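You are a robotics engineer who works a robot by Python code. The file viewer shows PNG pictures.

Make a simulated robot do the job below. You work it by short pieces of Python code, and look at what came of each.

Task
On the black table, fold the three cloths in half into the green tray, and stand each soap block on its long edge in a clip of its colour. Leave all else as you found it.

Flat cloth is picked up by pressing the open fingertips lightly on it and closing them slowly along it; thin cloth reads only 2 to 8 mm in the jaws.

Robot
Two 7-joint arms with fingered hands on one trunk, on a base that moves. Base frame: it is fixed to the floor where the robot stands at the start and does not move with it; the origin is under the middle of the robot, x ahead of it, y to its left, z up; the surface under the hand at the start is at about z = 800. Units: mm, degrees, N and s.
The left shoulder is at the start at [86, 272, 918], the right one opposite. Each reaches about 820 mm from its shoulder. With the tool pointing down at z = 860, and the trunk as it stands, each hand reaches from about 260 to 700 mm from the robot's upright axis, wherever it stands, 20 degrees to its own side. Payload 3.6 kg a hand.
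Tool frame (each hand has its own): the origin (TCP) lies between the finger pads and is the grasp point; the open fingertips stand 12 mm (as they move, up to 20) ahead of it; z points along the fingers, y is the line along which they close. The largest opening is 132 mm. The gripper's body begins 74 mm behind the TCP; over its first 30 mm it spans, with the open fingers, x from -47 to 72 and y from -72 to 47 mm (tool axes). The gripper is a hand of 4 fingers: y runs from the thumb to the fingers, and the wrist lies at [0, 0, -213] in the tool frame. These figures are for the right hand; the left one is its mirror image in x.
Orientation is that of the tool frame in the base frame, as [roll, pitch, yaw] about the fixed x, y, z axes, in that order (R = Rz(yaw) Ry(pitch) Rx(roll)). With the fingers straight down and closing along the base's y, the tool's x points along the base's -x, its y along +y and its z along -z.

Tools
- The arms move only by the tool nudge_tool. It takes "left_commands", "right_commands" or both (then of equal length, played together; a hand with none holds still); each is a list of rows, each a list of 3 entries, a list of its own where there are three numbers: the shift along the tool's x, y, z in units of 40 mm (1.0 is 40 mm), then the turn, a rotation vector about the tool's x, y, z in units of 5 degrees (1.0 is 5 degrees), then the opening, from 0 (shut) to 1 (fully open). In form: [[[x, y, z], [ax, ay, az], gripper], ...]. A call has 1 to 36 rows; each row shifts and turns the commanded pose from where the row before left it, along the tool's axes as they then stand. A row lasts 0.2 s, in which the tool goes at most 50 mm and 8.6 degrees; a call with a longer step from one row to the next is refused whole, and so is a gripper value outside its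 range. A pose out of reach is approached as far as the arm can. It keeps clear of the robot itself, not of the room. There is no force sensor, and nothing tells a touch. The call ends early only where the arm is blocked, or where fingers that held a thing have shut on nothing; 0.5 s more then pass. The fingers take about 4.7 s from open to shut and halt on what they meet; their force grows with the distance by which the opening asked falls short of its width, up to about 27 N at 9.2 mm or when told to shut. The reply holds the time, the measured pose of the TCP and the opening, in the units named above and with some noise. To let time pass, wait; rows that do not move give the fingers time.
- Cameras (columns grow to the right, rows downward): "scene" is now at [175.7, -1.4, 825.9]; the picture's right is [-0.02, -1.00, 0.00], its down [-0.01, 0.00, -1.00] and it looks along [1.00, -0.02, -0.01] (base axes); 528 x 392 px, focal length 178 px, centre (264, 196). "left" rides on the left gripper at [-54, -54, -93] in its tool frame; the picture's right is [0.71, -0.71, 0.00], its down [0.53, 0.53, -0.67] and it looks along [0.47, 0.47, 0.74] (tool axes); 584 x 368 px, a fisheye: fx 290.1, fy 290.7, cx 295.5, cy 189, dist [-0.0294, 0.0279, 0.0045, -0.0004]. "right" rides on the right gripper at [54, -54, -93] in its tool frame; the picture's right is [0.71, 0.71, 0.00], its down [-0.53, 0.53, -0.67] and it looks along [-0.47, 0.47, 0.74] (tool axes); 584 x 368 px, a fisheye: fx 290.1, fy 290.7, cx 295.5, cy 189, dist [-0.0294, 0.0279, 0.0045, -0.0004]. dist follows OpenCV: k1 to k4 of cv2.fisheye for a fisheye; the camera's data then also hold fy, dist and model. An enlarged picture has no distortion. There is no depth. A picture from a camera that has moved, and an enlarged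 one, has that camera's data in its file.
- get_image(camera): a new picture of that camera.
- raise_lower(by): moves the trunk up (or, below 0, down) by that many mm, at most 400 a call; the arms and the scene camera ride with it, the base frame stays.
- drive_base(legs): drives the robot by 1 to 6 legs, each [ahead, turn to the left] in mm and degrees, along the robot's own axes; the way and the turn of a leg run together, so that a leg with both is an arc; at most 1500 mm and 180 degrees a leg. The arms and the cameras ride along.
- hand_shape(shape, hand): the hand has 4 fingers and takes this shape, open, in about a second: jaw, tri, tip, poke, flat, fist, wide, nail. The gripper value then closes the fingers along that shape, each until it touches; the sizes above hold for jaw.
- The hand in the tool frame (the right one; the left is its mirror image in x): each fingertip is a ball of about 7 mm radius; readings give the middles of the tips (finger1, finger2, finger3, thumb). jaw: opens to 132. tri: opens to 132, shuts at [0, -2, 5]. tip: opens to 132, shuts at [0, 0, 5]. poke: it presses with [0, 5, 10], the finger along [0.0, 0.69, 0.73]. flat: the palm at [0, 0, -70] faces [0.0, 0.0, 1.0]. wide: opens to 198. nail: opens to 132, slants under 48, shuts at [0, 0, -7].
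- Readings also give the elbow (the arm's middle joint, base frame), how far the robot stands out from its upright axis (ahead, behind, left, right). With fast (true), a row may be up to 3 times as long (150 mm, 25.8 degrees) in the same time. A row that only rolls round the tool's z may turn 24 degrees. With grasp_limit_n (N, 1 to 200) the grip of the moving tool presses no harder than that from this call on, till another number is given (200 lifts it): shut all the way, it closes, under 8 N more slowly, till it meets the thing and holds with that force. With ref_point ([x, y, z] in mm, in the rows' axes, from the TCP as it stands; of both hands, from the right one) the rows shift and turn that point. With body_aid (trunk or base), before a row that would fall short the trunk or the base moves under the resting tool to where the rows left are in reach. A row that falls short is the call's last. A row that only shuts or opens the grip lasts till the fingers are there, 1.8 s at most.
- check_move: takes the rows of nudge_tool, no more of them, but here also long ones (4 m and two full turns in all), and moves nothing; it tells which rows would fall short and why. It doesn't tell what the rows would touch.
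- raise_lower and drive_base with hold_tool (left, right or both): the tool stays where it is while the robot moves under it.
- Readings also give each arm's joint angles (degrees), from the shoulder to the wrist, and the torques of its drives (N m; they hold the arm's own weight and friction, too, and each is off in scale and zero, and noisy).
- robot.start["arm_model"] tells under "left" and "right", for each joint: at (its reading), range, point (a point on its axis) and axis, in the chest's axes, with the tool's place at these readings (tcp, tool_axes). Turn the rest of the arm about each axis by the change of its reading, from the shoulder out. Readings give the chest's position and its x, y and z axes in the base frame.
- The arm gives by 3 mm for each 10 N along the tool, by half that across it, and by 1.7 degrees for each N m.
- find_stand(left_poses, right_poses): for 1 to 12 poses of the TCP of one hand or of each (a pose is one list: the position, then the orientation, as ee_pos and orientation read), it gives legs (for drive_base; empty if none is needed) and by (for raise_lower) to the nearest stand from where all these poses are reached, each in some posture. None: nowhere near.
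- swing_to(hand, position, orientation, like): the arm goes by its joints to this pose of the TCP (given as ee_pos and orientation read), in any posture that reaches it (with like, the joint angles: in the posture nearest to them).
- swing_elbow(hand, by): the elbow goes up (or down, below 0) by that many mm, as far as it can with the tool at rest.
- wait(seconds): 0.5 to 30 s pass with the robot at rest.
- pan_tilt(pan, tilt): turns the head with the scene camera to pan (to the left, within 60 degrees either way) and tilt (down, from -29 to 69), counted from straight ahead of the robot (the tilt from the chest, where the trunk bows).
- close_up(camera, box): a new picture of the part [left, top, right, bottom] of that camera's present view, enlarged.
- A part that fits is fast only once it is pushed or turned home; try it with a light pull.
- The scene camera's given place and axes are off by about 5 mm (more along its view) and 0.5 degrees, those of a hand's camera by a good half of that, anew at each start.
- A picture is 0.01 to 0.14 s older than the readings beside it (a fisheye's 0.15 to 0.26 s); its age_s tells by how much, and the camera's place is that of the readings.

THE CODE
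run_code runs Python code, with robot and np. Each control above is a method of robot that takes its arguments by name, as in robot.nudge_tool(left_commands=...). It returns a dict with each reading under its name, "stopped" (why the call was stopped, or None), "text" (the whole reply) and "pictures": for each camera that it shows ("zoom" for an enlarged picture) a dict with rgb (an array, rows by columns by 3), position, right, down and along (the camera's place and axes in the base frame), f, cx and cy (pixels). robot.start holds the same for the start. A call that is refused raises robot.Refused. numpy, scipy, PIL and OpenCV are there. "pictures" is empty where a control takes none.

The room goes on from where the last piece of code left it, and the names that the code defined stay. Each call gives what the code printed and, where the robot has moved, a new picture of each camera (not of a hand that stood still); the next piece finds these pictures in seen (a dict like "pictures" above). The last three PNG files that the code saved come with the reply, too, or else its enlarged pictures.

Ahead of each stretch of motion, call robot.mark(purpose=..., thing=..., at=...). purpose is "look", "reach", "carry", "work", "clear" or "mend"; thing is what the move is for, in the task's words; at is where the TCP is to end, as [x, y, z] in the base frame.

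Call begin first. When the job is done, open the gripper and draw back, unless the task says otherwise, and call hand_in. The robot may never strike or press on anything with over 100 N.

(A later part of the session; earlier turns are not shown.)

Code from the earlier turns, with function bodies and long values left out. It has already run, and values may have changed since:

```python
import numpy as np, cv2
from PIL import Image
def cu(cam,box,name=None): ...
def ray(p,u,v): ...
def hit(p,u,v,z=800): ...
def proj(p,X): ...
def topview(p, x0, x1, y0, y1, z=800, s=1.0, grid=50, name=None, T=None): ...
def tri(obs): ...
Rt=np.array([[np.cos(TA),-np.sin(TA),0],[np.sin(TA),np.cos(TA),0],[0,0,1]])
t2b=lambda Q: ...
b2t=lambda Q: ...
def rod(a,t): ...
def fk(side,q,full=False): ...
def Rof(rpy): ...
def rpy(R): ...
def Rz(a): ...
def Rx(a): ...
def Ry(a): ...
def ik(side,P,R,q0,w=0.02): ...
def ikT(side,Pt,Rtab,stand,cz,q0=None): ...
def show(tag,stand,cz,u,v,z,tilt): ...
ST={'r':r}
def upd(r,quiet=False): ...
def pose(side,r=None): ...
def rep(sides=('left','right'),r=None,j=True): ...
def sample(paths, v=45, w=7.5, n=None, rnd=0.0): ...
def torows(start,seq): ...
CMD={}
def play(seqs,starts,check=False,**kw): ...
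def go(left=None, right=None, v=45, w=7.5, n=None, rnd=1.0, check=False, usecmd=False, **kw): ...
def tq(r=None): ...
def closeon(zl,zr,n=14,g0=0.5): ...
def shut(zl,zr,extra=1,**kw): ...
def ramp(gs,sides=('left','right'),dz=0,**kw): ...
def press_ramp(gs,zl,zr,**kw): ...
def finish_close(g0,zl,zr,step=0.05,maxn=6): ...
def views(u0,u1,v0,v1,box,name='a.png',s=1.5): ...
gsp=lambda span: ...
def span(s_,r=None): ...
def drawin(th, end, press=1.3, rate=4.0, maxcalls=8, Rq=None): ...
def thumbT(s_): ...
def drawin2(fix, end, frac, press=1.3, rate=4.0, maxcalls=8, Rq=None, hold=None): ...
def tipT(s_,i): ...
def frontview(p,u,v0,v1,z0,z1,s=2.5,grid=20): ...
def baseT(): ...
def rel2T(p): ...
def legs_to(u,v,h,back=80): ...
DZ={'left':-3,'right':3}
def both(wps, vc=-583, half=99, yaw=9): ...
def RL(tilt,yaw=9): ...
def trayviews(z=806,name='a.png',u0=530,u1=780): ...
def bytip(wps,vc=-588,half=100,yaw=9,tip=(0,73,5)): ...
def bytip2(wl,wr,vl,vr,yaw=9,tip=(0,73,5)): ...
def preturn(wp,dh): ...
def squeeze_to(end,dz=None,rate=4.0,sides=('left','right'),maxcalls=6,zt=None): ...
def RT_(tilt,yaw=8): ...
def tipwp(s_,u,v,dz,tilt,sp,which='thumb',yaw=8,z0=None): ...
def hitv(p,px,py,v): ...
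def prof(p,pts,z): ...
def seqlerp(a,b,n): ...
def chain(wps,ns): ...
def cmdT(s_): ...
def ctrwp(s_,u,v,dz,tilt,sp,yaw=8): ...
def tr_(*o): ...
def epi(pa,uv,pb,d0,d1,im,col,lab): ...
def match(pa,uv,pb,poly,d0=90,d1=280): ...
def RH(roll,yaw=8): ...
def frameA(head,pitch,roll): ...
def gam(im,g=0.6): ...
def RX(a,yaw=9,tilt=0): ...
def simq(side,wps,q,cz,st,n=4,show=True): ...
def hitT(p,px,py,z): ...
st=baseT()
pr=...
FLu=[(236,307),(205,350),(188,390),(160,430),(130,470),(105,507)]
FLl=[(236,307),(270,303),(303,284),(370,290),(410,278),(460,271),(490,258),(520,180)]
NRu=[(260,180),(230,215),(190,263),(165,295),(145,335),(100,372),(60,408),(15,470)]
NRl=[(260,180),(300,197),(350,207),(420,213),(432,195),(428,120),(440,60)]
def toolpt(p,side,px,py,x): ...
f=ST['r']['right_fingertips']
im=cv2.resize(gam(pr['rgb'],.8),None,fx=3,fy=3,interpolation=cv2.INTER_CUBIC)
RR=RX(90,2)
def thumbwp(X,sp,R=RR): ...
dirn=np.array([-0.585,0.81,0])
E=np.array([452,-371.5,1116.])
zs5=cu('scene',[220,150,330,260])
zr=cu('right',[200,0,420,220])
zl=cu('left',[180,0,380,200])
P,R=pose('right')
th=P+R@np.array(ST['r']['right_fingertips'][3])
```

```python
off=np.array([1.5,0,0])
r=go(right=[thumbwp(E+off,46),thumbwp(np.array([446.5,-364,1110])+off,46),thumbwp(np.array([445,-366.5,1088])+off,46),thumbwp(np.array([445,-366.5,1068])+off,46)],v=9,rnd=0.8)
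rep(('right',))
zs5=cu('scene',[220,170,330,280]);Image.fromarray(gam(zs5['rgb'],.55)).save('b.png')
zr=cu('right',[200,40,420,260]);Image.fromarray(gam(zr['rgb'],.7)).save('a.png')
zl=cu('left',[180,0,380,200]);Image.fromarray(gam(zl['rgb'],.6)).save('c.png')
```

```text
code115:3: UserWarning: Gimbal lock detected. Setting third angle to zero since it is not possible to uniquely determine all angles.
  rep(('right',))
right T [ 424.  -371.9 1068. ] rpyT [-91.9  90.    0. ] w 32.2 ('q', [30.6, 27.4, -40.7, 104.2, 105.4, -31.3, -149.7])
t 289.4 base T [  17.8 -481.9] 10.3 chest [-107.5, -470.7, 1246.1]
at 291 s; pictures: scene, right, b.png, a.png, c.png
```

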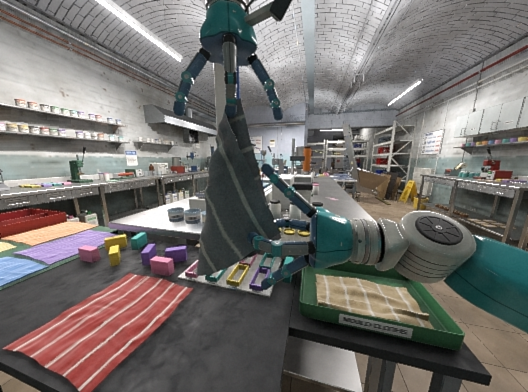

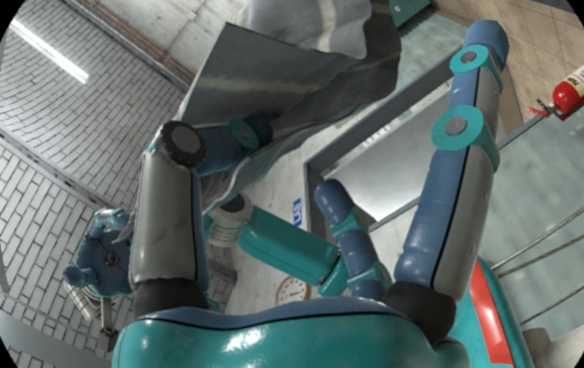

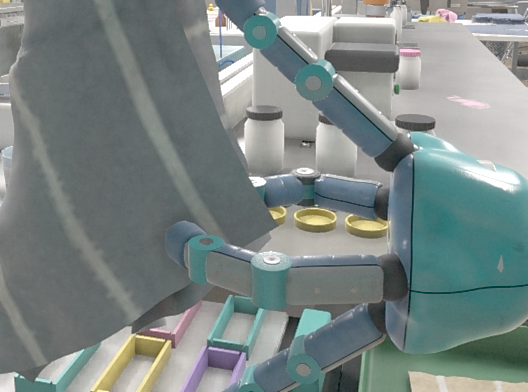

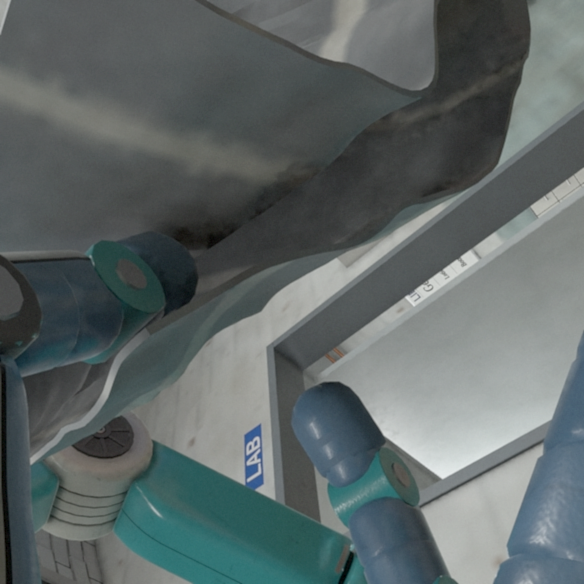

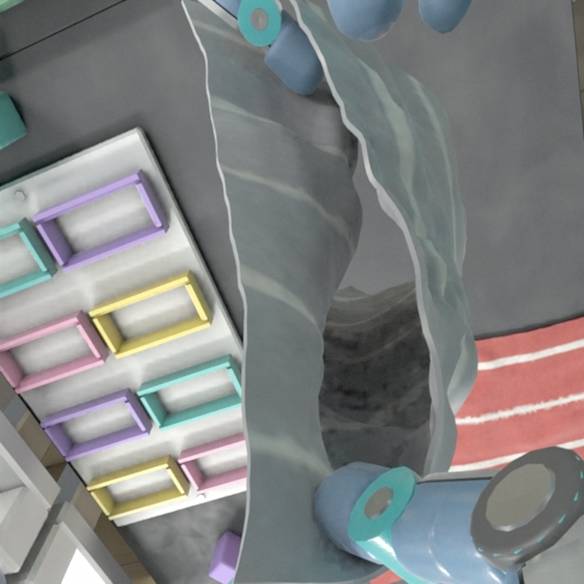

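```python
P,R=pose('right');th=b2t(P+R@np.array(ST['r']['right_fingertips'][3]));print(th,proj(zs5,t2b(th)))
FL=tr_((zr,147,328),(zs5,278,223))
up=[(147,328),(115,360),(105,400),(85,425),(60,432),(30,460)]
lo=[(147,328),(200,300),(270,265),(340,248),(410,208),(470,185),(495,165)]
U=[match(zs5,uv,zr,up,220,400) for uv in [(258,192),(240,165),(228,130),(212,85)]]
L=[match(zs5,uv,zr,lo,220,400) for uv in [(250,243),(222,262),(190,285),(160,303)]]
for x in U+L: print(x)
eu=U[1][0]-FL;eu/=np.linalg.norm(eu);el=L[1][0]-FL;el/=np.linalg.norm(el)
nn=np.cross(eu,el);nn/=np.linalg.norm(nn)
print(eu,el,nn,np.linalg.solve(np.stack([eu,el,nn],1),th-FL))
```

```text
[ 446.5 -365.9 1068.6] [213.2 196.8]
[ 453.4 -394.8 1056.1] [0.1, 0.1]
(array([ 447.8, -386.5, 1072.5]), np.float64(1.095943591536072))
(array([ 442.1, -379.5, 1086.5]), np.float64(0.45543268214758925))
(array([ 441.3, -374.3, 1102.2]), np.float64(0.540261884187183))
(array([ 438.2, -368. , 1122.4]), np.float64(16.992218256310796))
(array([ 445.2, -383.7, 1048.7]), np.float64(0.8771489973221346))
(array([ 435.9, -373. , 1042.5]), np.float64(1.0621669107425018))
(array([ 425.7, -361.3, 1034.9]), np.float64(1.248582667297272))
(array([ 417.5, -350.3, 1029.1]), np.float64(0.45593250112018036))
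[-0.3  0.4  0.8] [-0.6  0.7 -0.4] [-0.8 -0.6  0. ] [ 23.4  16.2 -12.3]
at 291 s; pictures: none, as the robot has not moved
```

```python
a=cmdT('right')
b=thumbwp([444,-369,1067.5],14)
seq=chain([a,(b[0],b[1],0.0),(b[0],b[1],0.0)],[5,2])
r=play({'right':seq},{'right':CMD['right']})
tq()
zs5=cu('scene',[220,170,330,280]);Image.fromarray(gam(zs5['rgb'],.55)).save('b.png')
zr=cu('right',[200,40,420,260]);Image.fromarray(gam(zr['rgb'],.7)).save('a.png')
```

```text
left meas-cmd [-0.7  0.7 -0.6] z 1244.4 w 7.8 tips [0.2, 3.9, 2.0] [0.4, -3.5, 1.0] tq [13.53, 4.89, 5.06, -2.07, 0.23, 0.2, 0.36]
right meas-cmd [ 0.2  0.5 -0.1] z 1067.4 w 0.0 tips [-0.2, 7.9, 9.6] [0.1, -4.6, 6.8] tq [10.83, 2.8, 3.31, 3.9, 0.32, 0.24, -0.1]
at 293 s; pictures: scene, right, b.png, a.png
```

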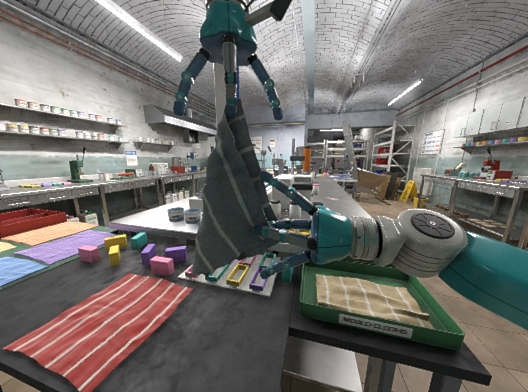

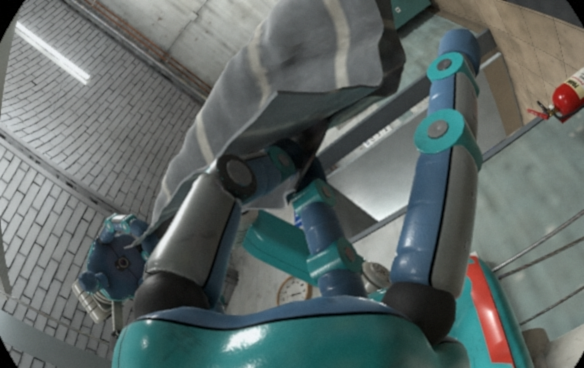

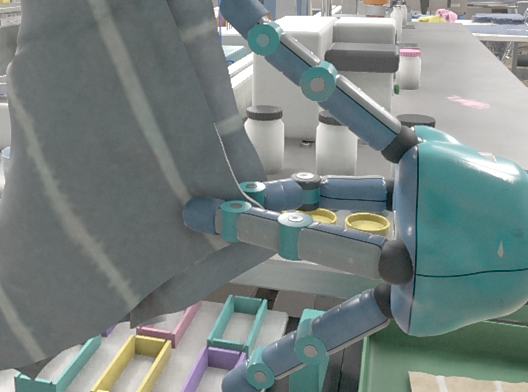

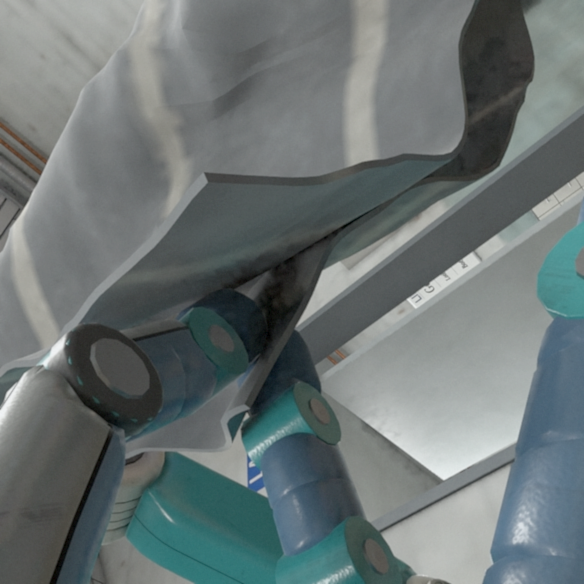

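```python
r=upd(robot.wait(seconds=1))
tq()
zs5=cu('scene',[235,195,305,265]);Image.fromarray(gam(zs5['rgb'],.55)).save('b.png')
zr=cu('right',[230,110,360,240]);Image.fromarray(gam(zr['rgb'],.55)).save('a.png')
```

```text
left meas-cmd [-0.7  0.6 -0.5] z 1244.5 w 7.8 tips [0.2, 3.9, 2.0] [0.4, -3.5, 1.0] tq [13.64, 4.8, 4.91, -2.04, 0.24, 0.19, 0.37]
right meas-cmd [ 0.2  0.4 -0.1] z 1067.4 w 0.0 tips [0.4, 6.3, 10.5] [0.1, -4.6, 6.8] tq [10.69, 2.35, 3.45, 4.12, 0.33, 0.23, -0.13]
at 294 s; pictures: scene, b.png, a.png
```

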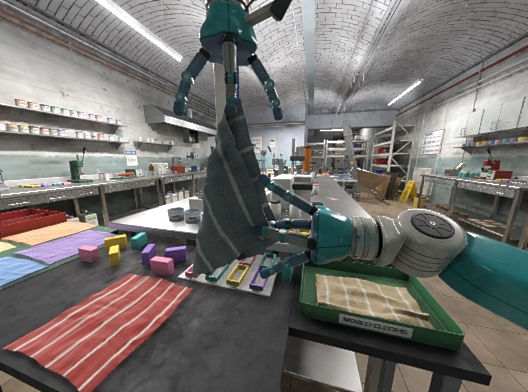

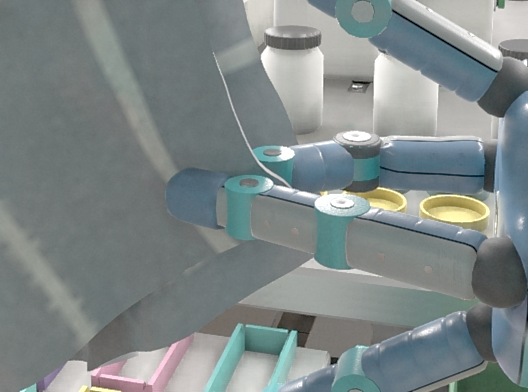

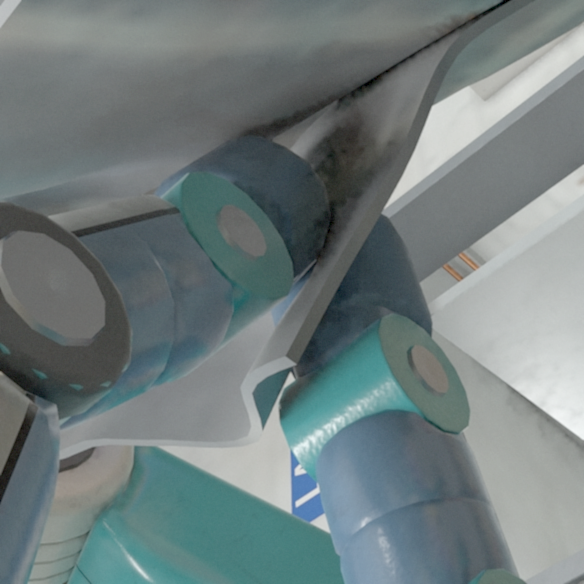

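```python
print(ST['r']['text'])
```

```text
t: 294.5
left_ee_pos: [351.3, -424.8, 1244.5]
left_orientation: [179.9, -0.1, 101.1]
left_grip_width: 7.8
left_shape: tip
left_fingertips: [[-74.3, 0.1, 5.0], [0.2, 3.9, 2.0], [75.6, -0.3, 3.7], [0.4, -3.5, 1.0]]
left_joint angles: [107.5, 39.2, -70.6, 81.5, -69.5, 101.4, -96.1]
left_joint torques: [13.64, 4.8, 4.91, -2.04, 0.24, 0.19, 0.37]
left_elbow: [239.9, -166.1, 1392.2]
right_ee_pos: [325.7, -474.3, 1067.4]
right_orientation: [155.5, 90.0, -127.6]
right_grip_width: 0.0
right_shape: tip
right_fingertips: [[81.9, -1.2, 1.6], [0.4, 6.3, 10.5], [-79.3, 0.4, 1.5], [0.1, -4.6, 6.8]]
right_joint angles: [31.0, 26.5, -39.0, 101.5, 107.4, -33.6, -152.1]
right_joint torques: [10.69, 2.35, 3.45, 4.12, 0.33, 0.23, -0.13]
right_elbow: [67.0, -874.1, 1014.8]
trunk travel left (down, up): [-523.0, 153.0]
robot x, y, heading: [-107.5, -470.1, -4.7]
stands out: [500.0, 260.0, 400.0, 460.0]
chest position: [-107.5, -470.7, 1246.1]
chest axes: [[0.9967, -0.0814, -0.0077], [0.0814, 0.9967, 0.0], [0.0077, -0.0006, 1.0]]
head pan, tilt: [5.0, 11.9]
at 294 s; pictures: none, as the robot has not moved
```

```python
r=ramp([0.05,0.09,0.09,0.07,0.05,0.035,0.02,0.0,0,0],sides=('right',))
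tq();print(ST['r']['right_fingertips'])
zr=cu('right',[230,110,360,240]);Image.fromarray(gam(zr['rgb'],.55)).save('a.png')
```

```text
left meas-cmd [-0.7  0.6 -0.5] z 1244.5 w 7.8 tips [0.2, 3.9, 2.0] [0.4, -3.5, 1.0] tq [13.36, 4.81, 5.12, -1.76, 0.2, 0.16, 0.39]
right meas-cmd [ 0.2  0.4 -0.1] z 1067.4 w 5.9 tips [0.4, 6.3, 3.5] [0.1, -5.7, 4.5] tq [10.84, 2.36, 3.53, 4.04, 0.29, 0.27, -0.06]
[[81.9, -1.2, 1.6], [0.4, 6.3, 3.5], [-80.9, 0.8, 1.6], [0.1, -5.7, 4.5]]
at 298 s; pictures: scene, right, a.png
```

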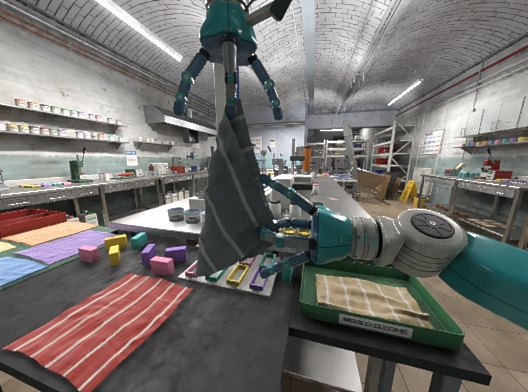

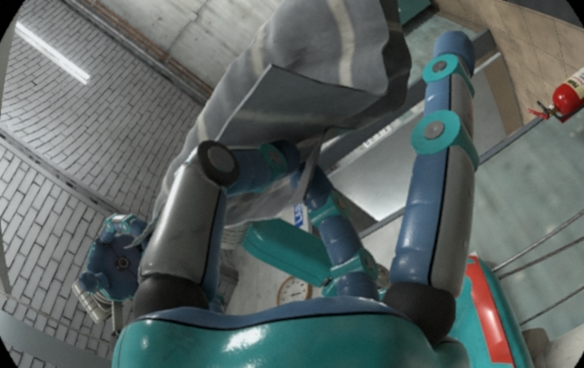

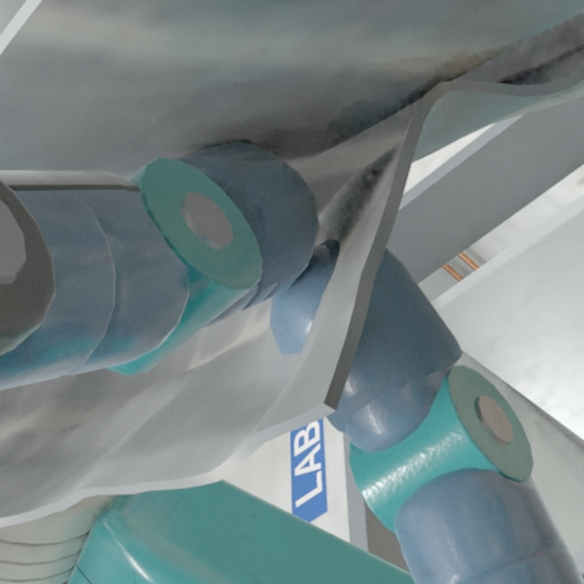

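```python
for s_ in ('left','right'): CMD[s_]=pose(s_)
Lw=[([450,-320+2*k,1245-5*k],RX(0,-154+163*k/5),0) for k in (1,2,3,4,5)]
Rw=[([438,-410,1078],RX(84,3),0),([442,-450,1105],RX(68,5),0),([446,-482,1143],RX(48,7),0),([449,-501,1186],RX(24,8),0),([450,-505,1226],RX(0,9),0)]
print([round(np.linalg.norm(np.array(a[0])-b[0])) for a,b in zip(Lw,Rw)])
simq('left',Lw,ST['r']['left_joint angles'],1246,st);simq('right',Rw,ST['r']['right_joint angles'],1246,st)
c=go(left=Lw,right=Rw,v=25,w=7.5,check=True)
if 'every row' in c['text']:
    robot.mark(purpose='mend',thing='grey cloth, spread by two corners',at=t2b(Rw[-1][0]).tolist())
    r=go(left=Lw,right=Rw,v=25,w=7.5)
    rep()
    zs3=cu('scene',[130,70,410,290],'b.png')
```

```text
[187, 187, 189, 193, 195]
left [109.  40. -74.  82. -67.  98. -64.] 0.0 0.0
left [111.  41. -79.  83. -65.  95. -33.] 0.0 0.0
left [113.  42. -83.  84. -63.  92.  -1.] 0.0 0.0
left [115.  42. -88.  85. -60.  89.  30.] 0.0 0.0
left [118.  42. -93.  85. -57.  86.  61.] 0.0 0.0
right [  33.   36.  -39.  108.  106.  -35. -143.] 0.0 0.0
right [  44.   48.  -42.  114.  101.  -44. -124.] 0.0 0.0
right [  61.   55.  -44.  114.  102.  -62. -112.] 0.0 0.0
right [  81.   52.  -51.  107.  104.  -85. -104.] 0.0 0.0
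right [  98.   42.  -60.   94.  106. -106. -102.] 0.0 0.0
every row is in reach
left fingertips at the last pose, as now bent (base frame): [[362.0, -342.0, 1216.0], [350.0, -416.0, 1219.0], [346.0, -491.0, 1217.0], [358.0, -417.0, 1220.0]]
right fingertips at the last pose, as now bent (base frame): [[294.0, -686.0, 1223.0], [297.0, -604.0, 1223.0], [311.0, -524.0, 1224.0], [309.0, -605.0, 1222.0]]
left T [ 449.9 -310.3 1220.2] rpyT [179.9  -0.2 -81.2] w 7.0 ('q', [117.4, 42.7, -91.1, 84.9, -58.1, 87.0, 61.0])
right T [ 448.7 -505.1 1225.5] rpyT [-179.8    0.2  -81. ] w 5.9 ('q', [101.4, 43.4, -64.3, 94.5, 108.4, -102.3, -102.7])
t 303.8 base T [  17.8 -481.9] 10.3 chest [-107.4, -470.8, 1245.9]
at 304 s; pictures: scene, right, left, b.png
```

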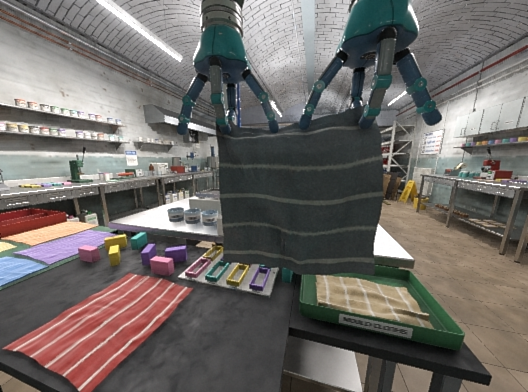

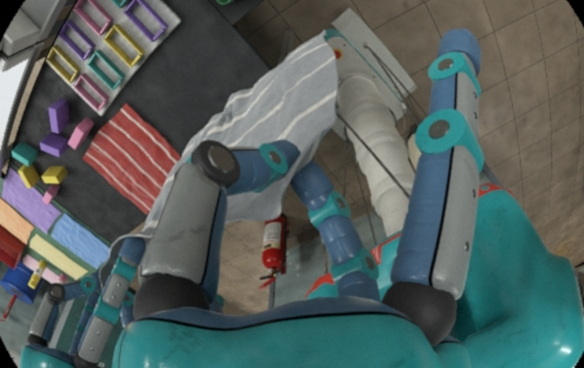

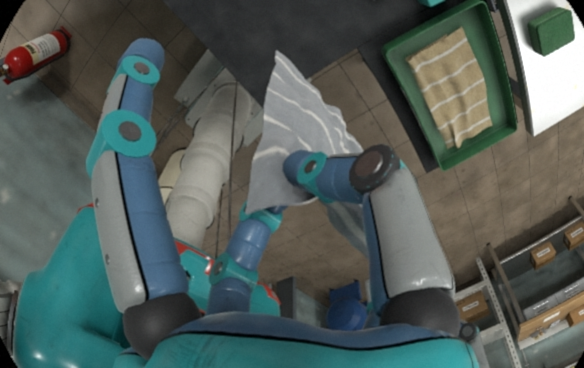

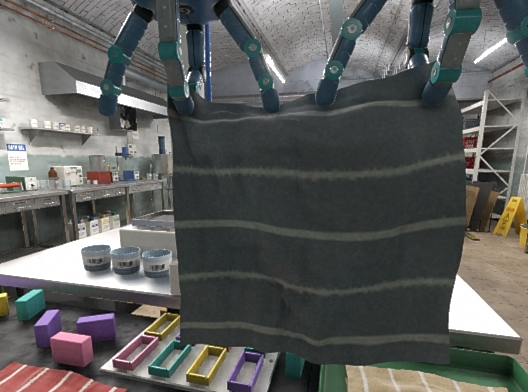

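```python
pl=robot.get_image(camera='left')['pictures']['left'];pr=robot.get_image(camera='right')['pictures']['right']
zs3=cu('scene',[130,70,410,290])
print(b2t(zs3['position']))
Image.fromarray(frontview(zs3,450,-560,-260,960,1280,s=3)).save('b.png')
tr_((pl,277,50),(zs3,181,342)); tr_((pr,323,29),(zs3,449,362))
zl=cu('left',[220,30,420,260]);Image.fromarray(gam(zl['rgb'],.7)).save('a.png')
zr=cu('right',[80,20,380,320]);Image.fromarray(gam(zr['rgb'],.7)).save('c.png')
```

```text
[ 184.  -443.7 1175.2]
[ 430.8 -303.1 1000.9] [0.4, 0.4]
[ 450.  -538.4 1010.2] [0.9, 0.9]
at 304 s; pictures: b.png, a.png, c.png
```

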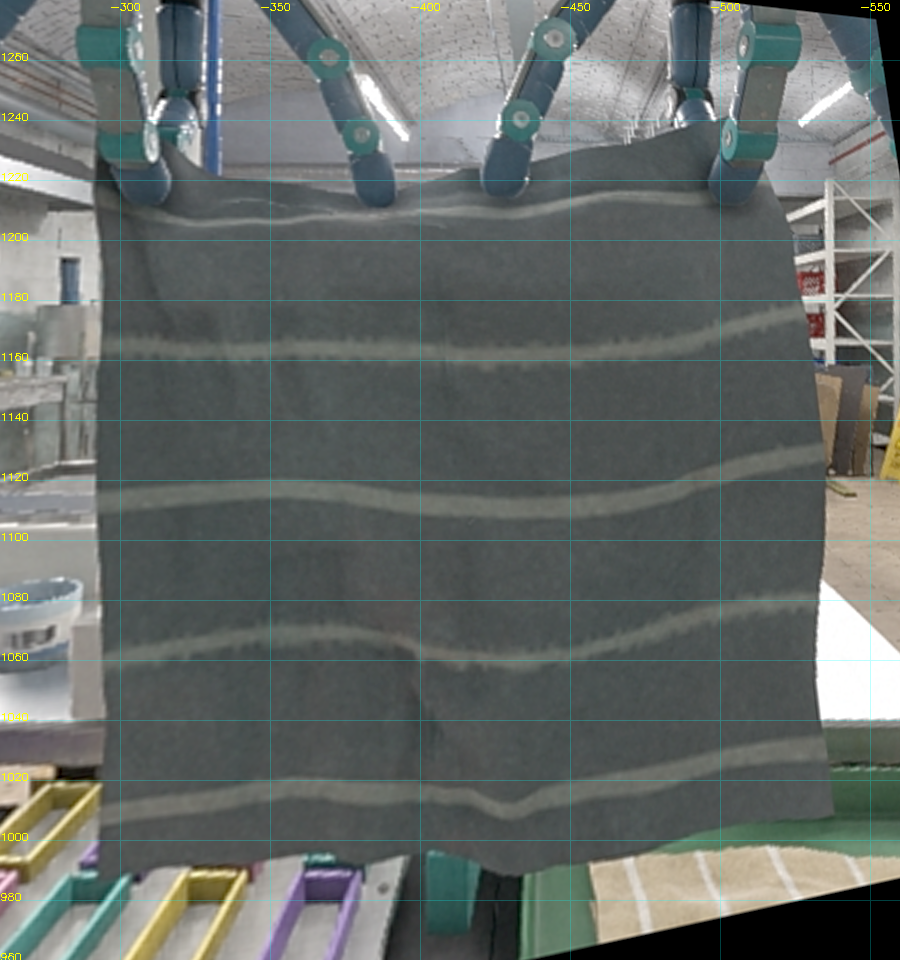

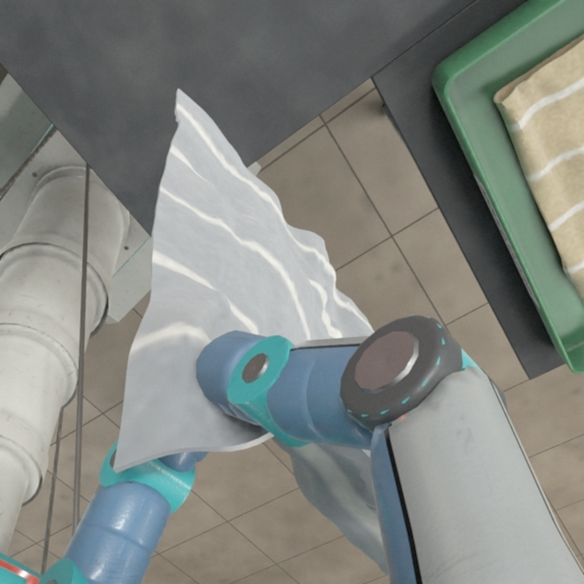

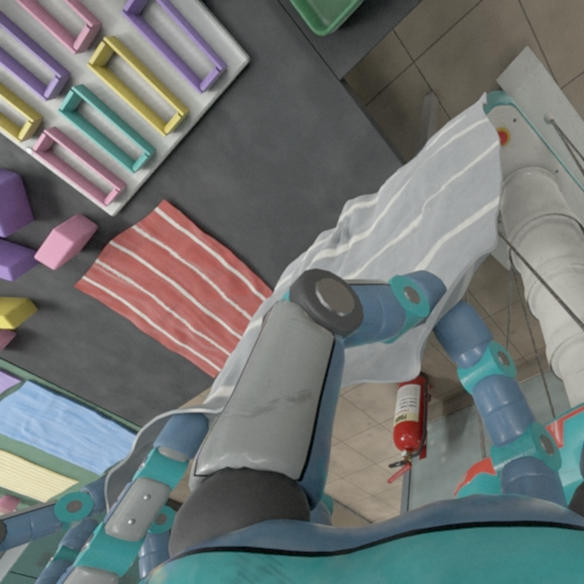

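```python
stT=(17,-466,-10)
def simpath(wps,stand,cz,qs,show=True):
    out={}
    for s_ in wps:
        q=qs[s_]
        prev=None
        for wp in wps[s_]:
            cur=(np.array(wp[0],float),wp[1],wp[2])
            for P,R,g in (seqlerp(prev,cur,4) if prev else [(t2b(cur[0]),Rt@cur[1],0)]):
                q,e,a=ikT(s_,b2t(P),Rt.T@R,stand,cz,q)
            _,_,pts=fk(s_,q,True)
            if show: print(s_,np.round(cur[0]),np.round(q),round(e,1),round(a,1),'elbow z',round(pts[3][2]+cz))
            prev=cur
        out[s_]=q
    return out
qs={s_:ST['r'][s_+'_joint angles'] for s_ in ('left','right')}
W=both([(500,1100,5,0),(595,1075,18,0),(598,1028,20,0),(660,985,32,0),(722,925,40,0),(690,905,36,0),(650,868,28,0),(618,833,21,0)],vc=-588,half=98)
simpath(W,stT,1130,qs);
```

```text
left [ 500. -490. 1097.] [120.  36. -95.  79. -60.  83.  82.] 0.0 0.0 elbow z 1323
left [ 595. -490. 1072.] [ 117.   30. -101.   67.  -72.   77.   76.] 0.0 0.0 elbow z 1299
left [ 598. -490. 1025.] [ 114.   29. -104.   71.  -76.   71.   81.] 0.0 0.0 elbow z 1283
left [ 660. -490.  982.] [ 109.   23. -110.   65.  -88.   62.   85.] 0.0 0.0 elbow z 1249
left [ 722. -490.  922.] [ 100.   13. -115.   45.  -95.   54.   82.] 0.0 0.0 elbow z 1178
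left [ 690. -490.  902.] [ 101.   16. -115.   55.  -95.   55.   88.] 0.0 0.0 elbow z 1188
left [ 650. -490.  865.] [  99.   17. -114.   60.  -91.   55.   88.] 0.0 0.0 elbow z 1181
left [ 618. -490.  830.] [  96.   18. -112.   62.  -88.   55.   86.] 0.0 0.0 elbow z 1165
right [ 500. -686. 1103.] [  99.   43.  -67.   79.  100. -100. -140.] 0.0 0.0 elbow z 1240
right [ 595. -686. 1078.] [  97.   36.  -69.   65.   89.  -86. -150.] 0.0 0.0 elbow z 1220
right [ 598. -686. 1031.] [  92.   37.  -70.   70.   85.  -80. -146.] 0.0 0.0 elbow z 1195
right [ 660. -686.  988.] [  87.   33.  -72.   64.   75.  -64. -148.] 0.0 0.0 elbow z 1161
right [ 722. -686.  928.] [  82.   22.  -73.   42.   72.  -48. -157.] 0.0 0.0 elbow z 1116
right [ 690. -686.  908.] [  81.   26.  -75.   53.   70.  -51. -150.] 0.0 0.0 elbow z 1113
right [ 650. -686.  871.] [  78.   28.  -76.   59.   72.  -57. -148.] 0.0 0.0 elbow z 1103
right [ 618. -686.  836.] [  76.   28.  -78.   61.   74.  -61. -147.] 0.0 0.0 elbow z 1091
at 304 s; pictures: none, as the robot has not moved
```

```python
robot.mark(purpose='carry',thing='grey cloth',at=t2b([595,-588,1060]).tolist())
r=upd(robot.raise_lower(by=-116));rep()
r=upd(robot.drive_base(legs=[[0,-20.3]]));rep()
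for s_ in ('left','right'): CMD[s_]=pose(s_)
```

```text
left T [ 449.4 -311.2 1105. ] rpyT [-180.    -0.2  -81.2] w 7.0 ('q', [110.8, 42.9, -77.9, 86.4, -66.3, 94.7, 66.3])
right T [ 447.6 -505.3 1110.1] rpyT [-179.7    0.2  -81.1] w 5.9 ('q', [92.6, 37.3, -47.5, 95.6, 99.4, -115.2, -98.0])
t 306.2 base T [  17.8 -481.9] 10.3 chest [-101.7, -471.4, 1129.6]
left T [ 482.5 -454.3 1104.4] rpyT [ 179.9   -0.2 -101.5] w 7.0 ('q', [110.8, 42.9, -77.9, 86.3, -66.3, 94.7, 66.2])
right T [ 413.2 -637.  1109.7] rpyT [-179.8    0.2 -101.4] w 5.9 ('q', [92.5, 37.5, -47.5, 95.6, 99.3, -115.2, -98.2])
t 308.6 base T [  16.4 -464.4] -10.0 chest [-97.9, -456.5, 1129.6]
at 309 s; pictures: scene, right, left
```

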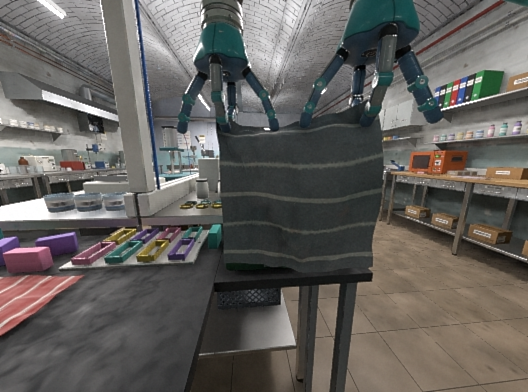

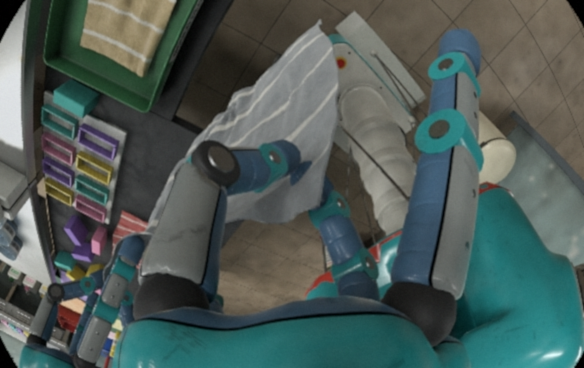

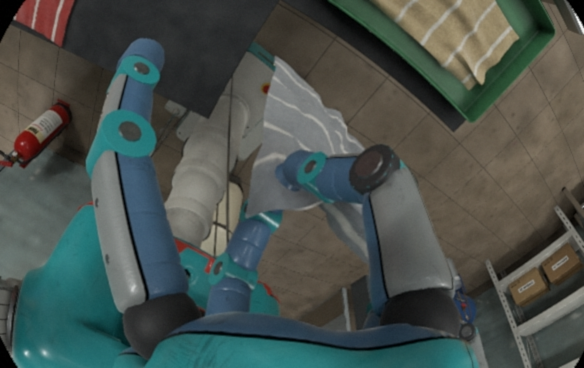

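```python
zl=cu('left',[220,110,360,250]);zr=cu('right',[230,110,370,250])
Image.fromarray(gam(np.hstack([zl['rgb'],zr['rgb']]),.7)).save('a.png')
tq()
```

```text
left meas-cmd [0. 0. 0.] z 1104.4 w 7.0 tips [0.1, 5.3, 2.3] [0.4, -3.5, 1.0] tq [13.32, 4.38, 4.8, -2.85, 0.09, 0.29, 0.31]
right meas-cmd [0. 0. 0.] z 1109.7 w 5.9 tips [0.4, 6.3, 3.5] [0.0, -6.9, 4.2] tq [14.22, 4.82, 4.34, -1.13, -0.05, -0.19, -0.1]
at 311 s; pictures: a.png
```

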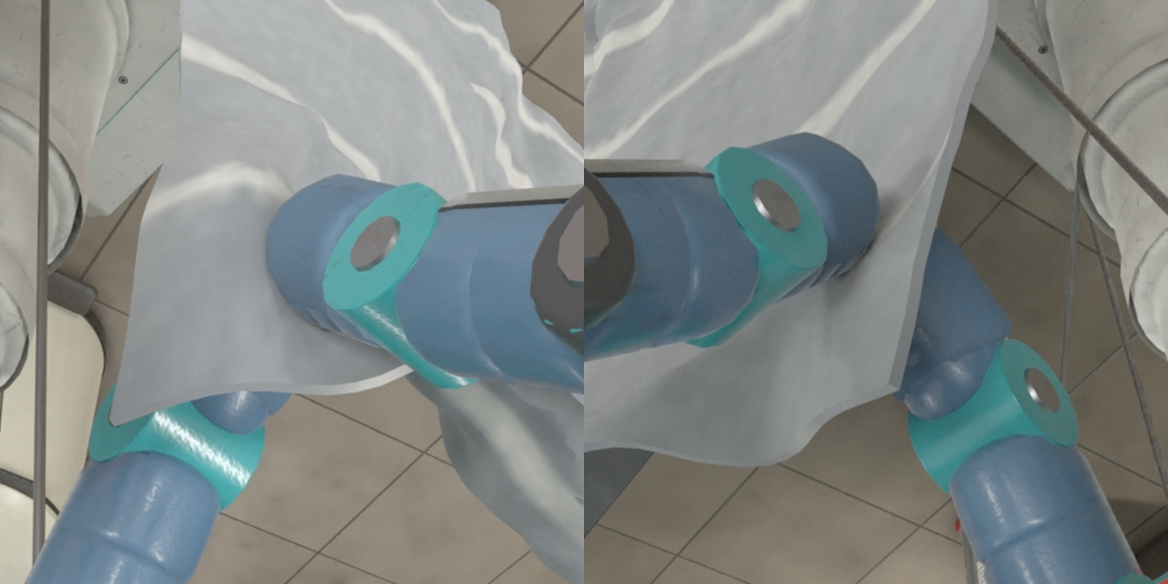

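```python
VC=-579
r=go(**both([(520,1098,8,0),(598,1080,17,0),(600,1050,19,0)],vc=VC,half=98),v=16,w=5)
rep()
r=upd(robot.pan_tilt(pan=-5,tilt=25))
zs3=cu('scene',[170,90,370,240],'b.png')
B=trayviews(z=830,u0=500)
```

```text
left T [ 600.1 -481.4 1046.7] rpyT [-161.1    0.1  -81.2] w 7.0 ('q', [109.3, 32.6, -88.6, 72.1, -85.7, 82.4, 80.1])
right T [ 600.7 -677.  1052.9] rpyT [-161.2   -0.2  -81.1] w 5.9 ('q', [94.7, 35.6, -65.0, 67.9, 83.2, -85.8, -147.0])
t 314.8 base T [  16.4 -464.4] -10.0 chest [-97.6, -456.7, 1129.6]
at 316 s; pictures: scene, right, left, b.png, a.png
```

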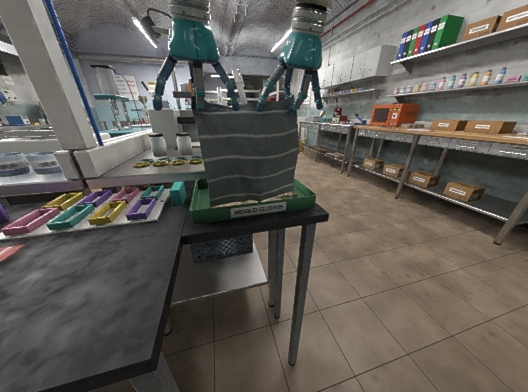

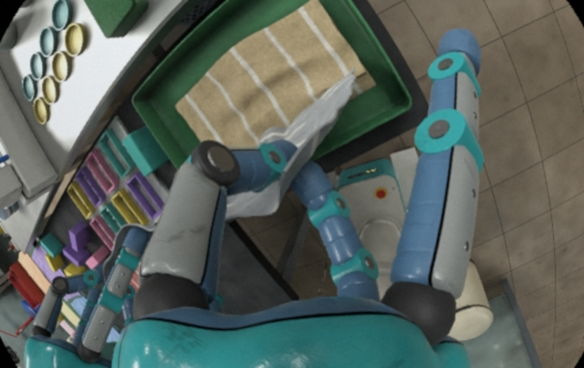

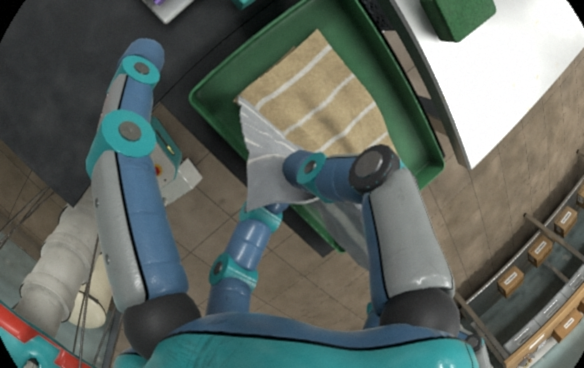

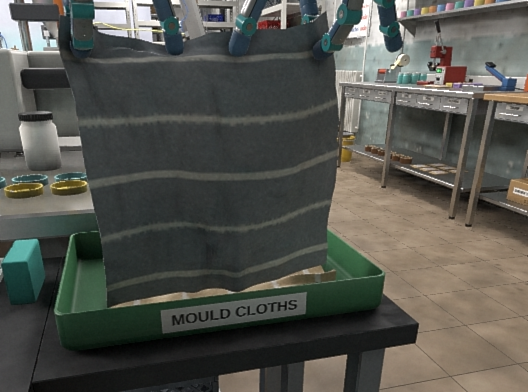

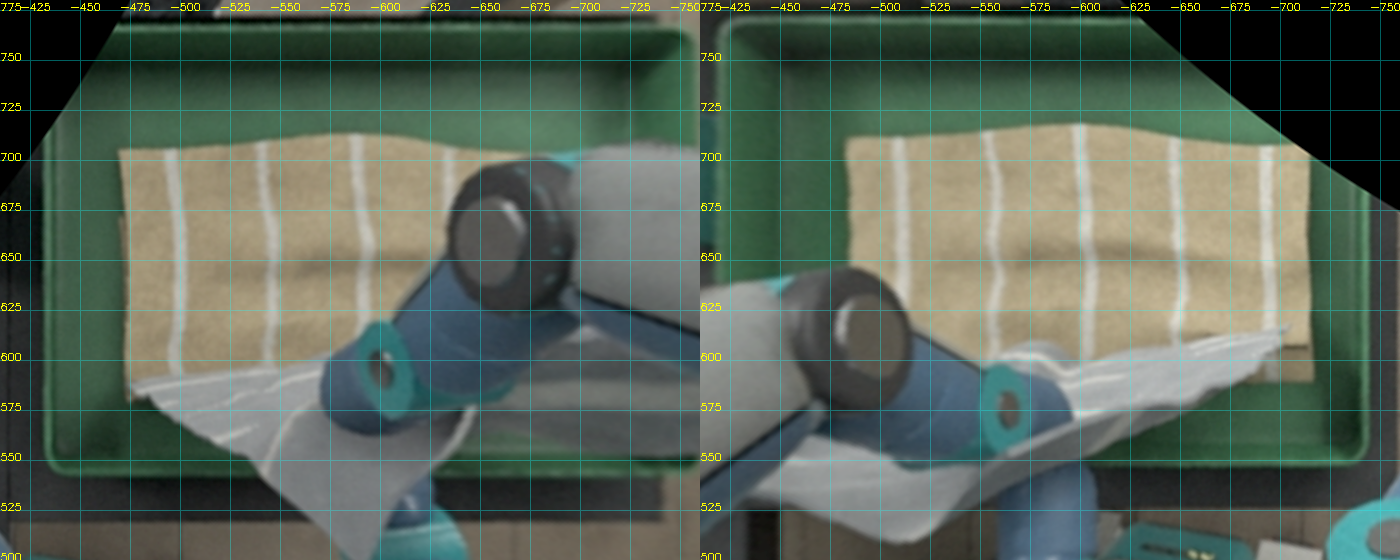

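```python
def both2(wps,vc,half=98,yaw=9):
    # (uL,uR,z,tilt,g)
    return dict(left=[([ul,vc+half,z+DZ['left']],RL(t,yaw),g) for ul,ur,z,t,g in wps],right=[([ur,vc-half,z+DZ['right']],RL(t,yaw),g) for ul,ur,z,t,g in wps])
robot.mark(purpose='work',thing='fold the grey cloth into the tray',at=t2b([722,-580,922]).tolist())
r=go(**both2([(612,590,1030,20,0),(622,604,1016,22,0),(660,650,990,30,0),(700,697,955,37,0),(722,722,924,40,0)],vc=-582),v=10,w=4)
rep()
zs3=cu('scene',[170,120,370,270],'b.png')
B=trayviews(z=812,u0=500)
```

```text
left T [ 721.9 -484.1  921.2] rpyT [-140.1   -0.2  -81. ] w 6.7 ('q', [96.8, 18.3, -100.5, 50.8, -110.0, 61.1, 83.7])
right T [ 722.4 -679.4  927.2] rpyT [-139.7    0.   -81.1] w 5.9 ('q', [82.3, 22.7, -67.4, 46.2, 65.1, -50.3, -154.3])
t 321.0 base T [  16.4 -464.4] -10.0 chest [-97.5, -456.7, 1129.6]
at 321 s; pictures: scene, right, left, b.png, a.png
```

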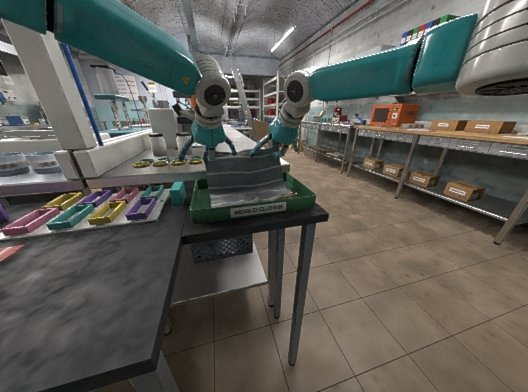

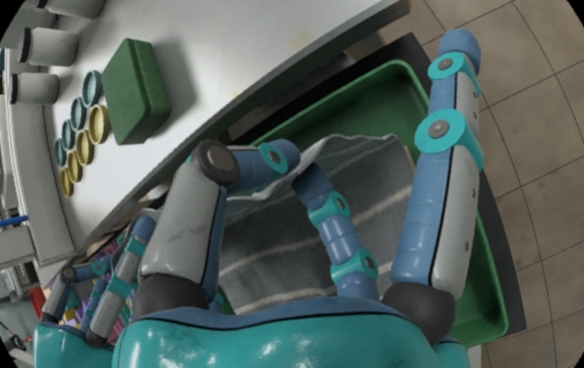

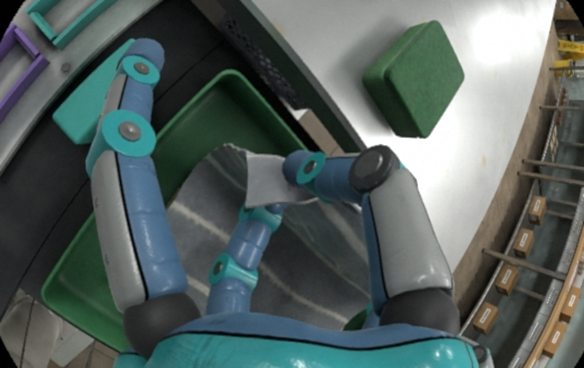

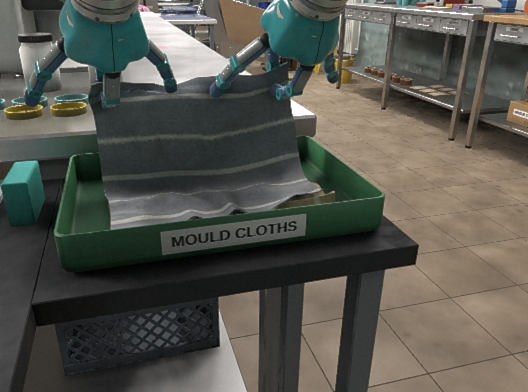

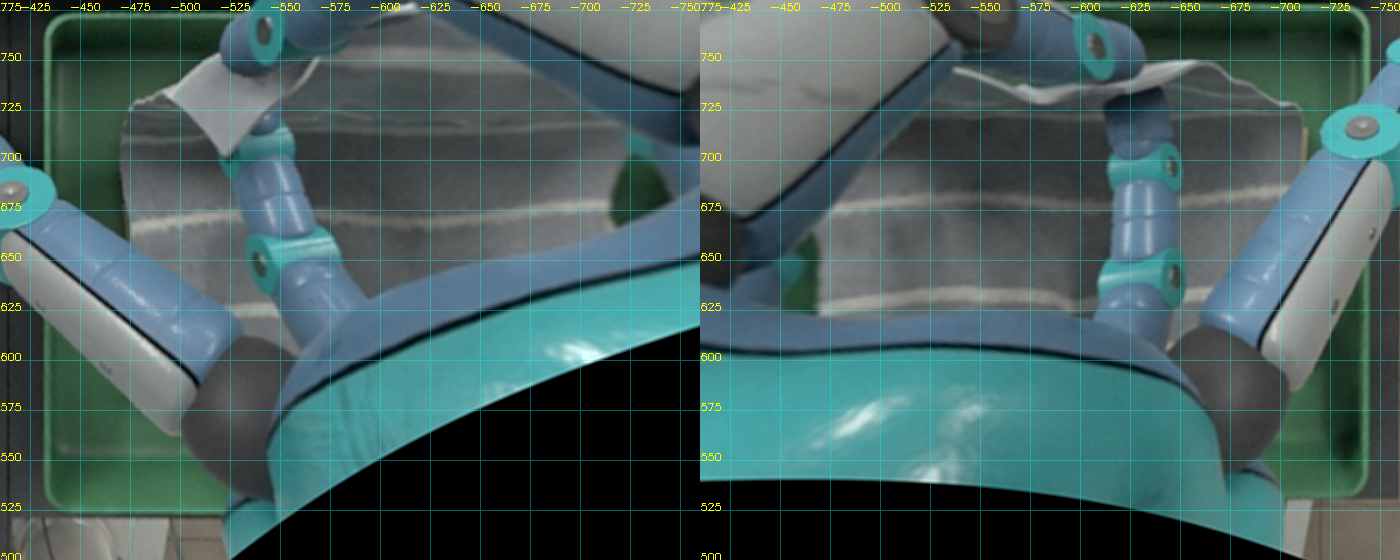

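```python
r=go(**both2([(697,697,906,37,0),(662,662,874,29,0),(630,630,838,21,0)],vc=-585),v=11,w=4)
rep()
zs3=cu('scene',[170,130,370,280],'b.png')
B=trayviews(z=816,u0=500)
```

```text
left T [ 630.7 -487.3  834.5] rpyT [-158.6   -0.2  -81. ] w 6.7 ('q', [90.5, 21.0, -97.1, 61.9, -101.4, 64.5, 84.6])
right T [ 631.1 -682.5  841.7] rpyT [-159.     0.4  -80.6] w 5.9 ('q', [76.3, 26.4, -69.9, 58.3, 69.7, -64.9, -150.9])
t 324.9 base T [  16.4 -464.4] -10.0 chest [-97.5, -456.6, 1129.6]
at 325 s; pictures: scene, right, left, b.png, a.png
```

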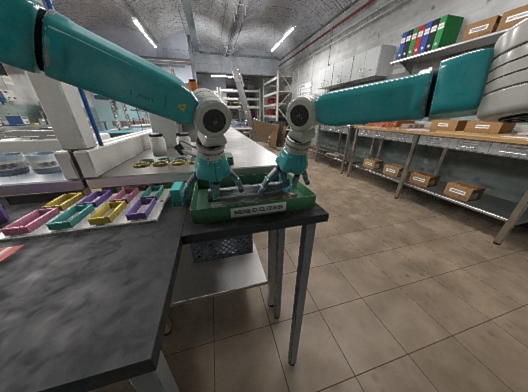

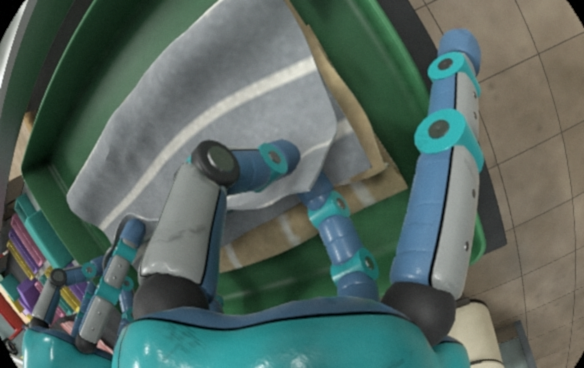

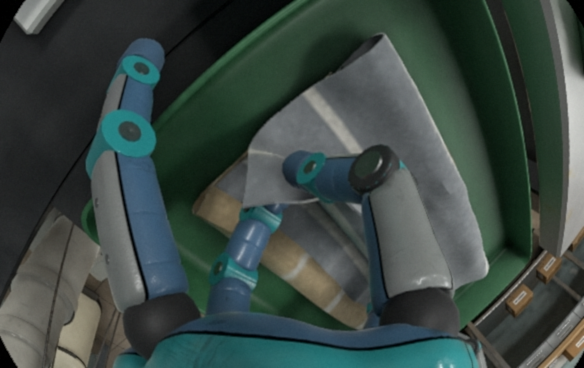

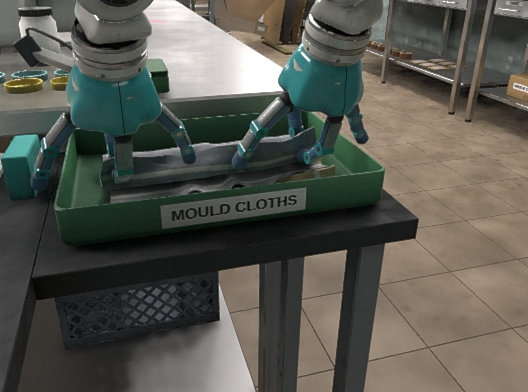

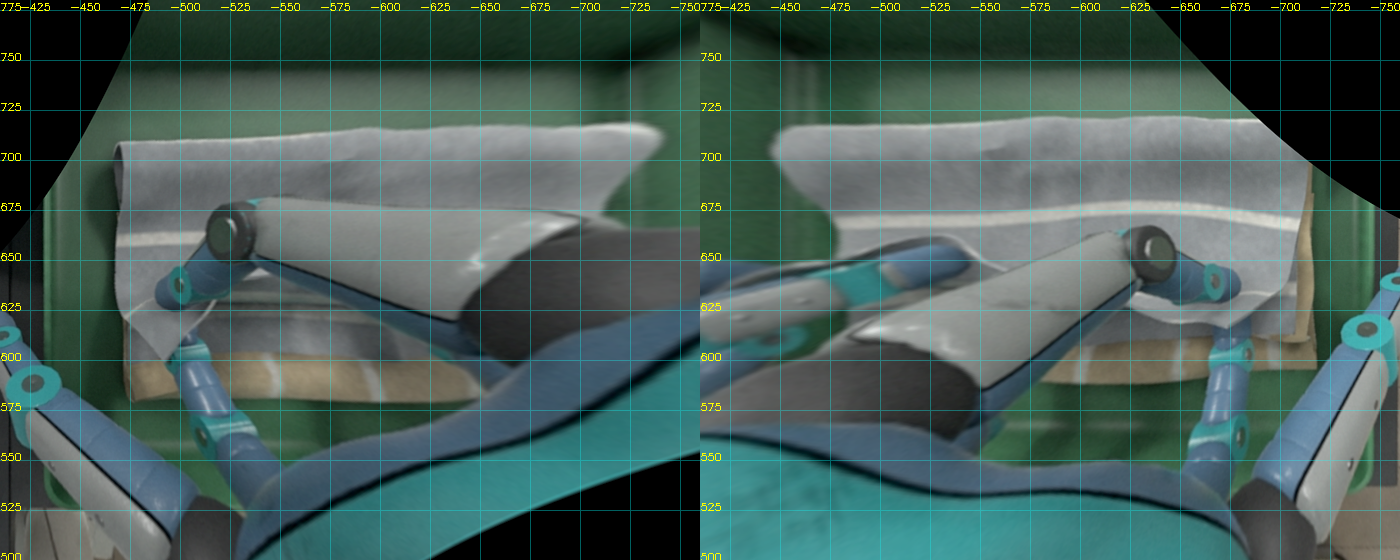

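```python
robot.mark(purpose='clear',thing='grey cloth',at=t2b([590,-585,900]).tolist())
W=both2([(627,627,836,21,0.12),(625,625,836,21,0.33)],vc=-585,half=99)
seqs={s_:chain([cmdT(s_)]+[(np.array(p,float),R,g) for p,R,g in W[s_]],[3,4]) for s_ in W}
r=play(seqs,{s_:CMD[s_] for s_ in W});tq()
r=go(**both2([(620,620,842,21,.33),(597,597,866,21,.36),(596,596,900,25,.5)],vc=-585,half=103),v=10,w=4)
rep()
zs3=cu('scene',[170,130,370,280],'b.png')
B=trayviews(z=818,u0=500)
```

```text
left meas-cmd [ 0.7  0.5 -0.6] z 832.4 w 42.9 tips [0.0, 27.9, 5.5] [0.1, -28.1, 5.1] tq [15.64, 5.57, 4.21, -1.69, -0.06, 0.24, 0.41]
right meas-cmd [0.8 0.1 1.3] z 840.3 w 43.3 tips [-0.6, 27.6, 5.2] [0.5, -29.0, 5.6] tq [17.06, 5.1, 4.41, 0.51, -0.08, 0.13, -0.12]
left T [ 596.4 -482.6  897.5] rpyT [-155.3    0.2  -81. ] w 64.8 ('q', [98.6, 28.1, -98.0, 79.8, -102.2, 69.2, 95.8])
right T [ 596.  -687.7  902.9] rpyT [-155.3   -0.2  -81.2] w 65.5 ('q', [78.5, 37.7, -69.9, 80.1, 67.8, -69.1, -138.4])
t 329.8 base T [  16.4 -464.4] -10.0 chest [-97.4, -456.5, 1129.5]
at 330 s; pictures: scene, right, left, b.png, a.png
```

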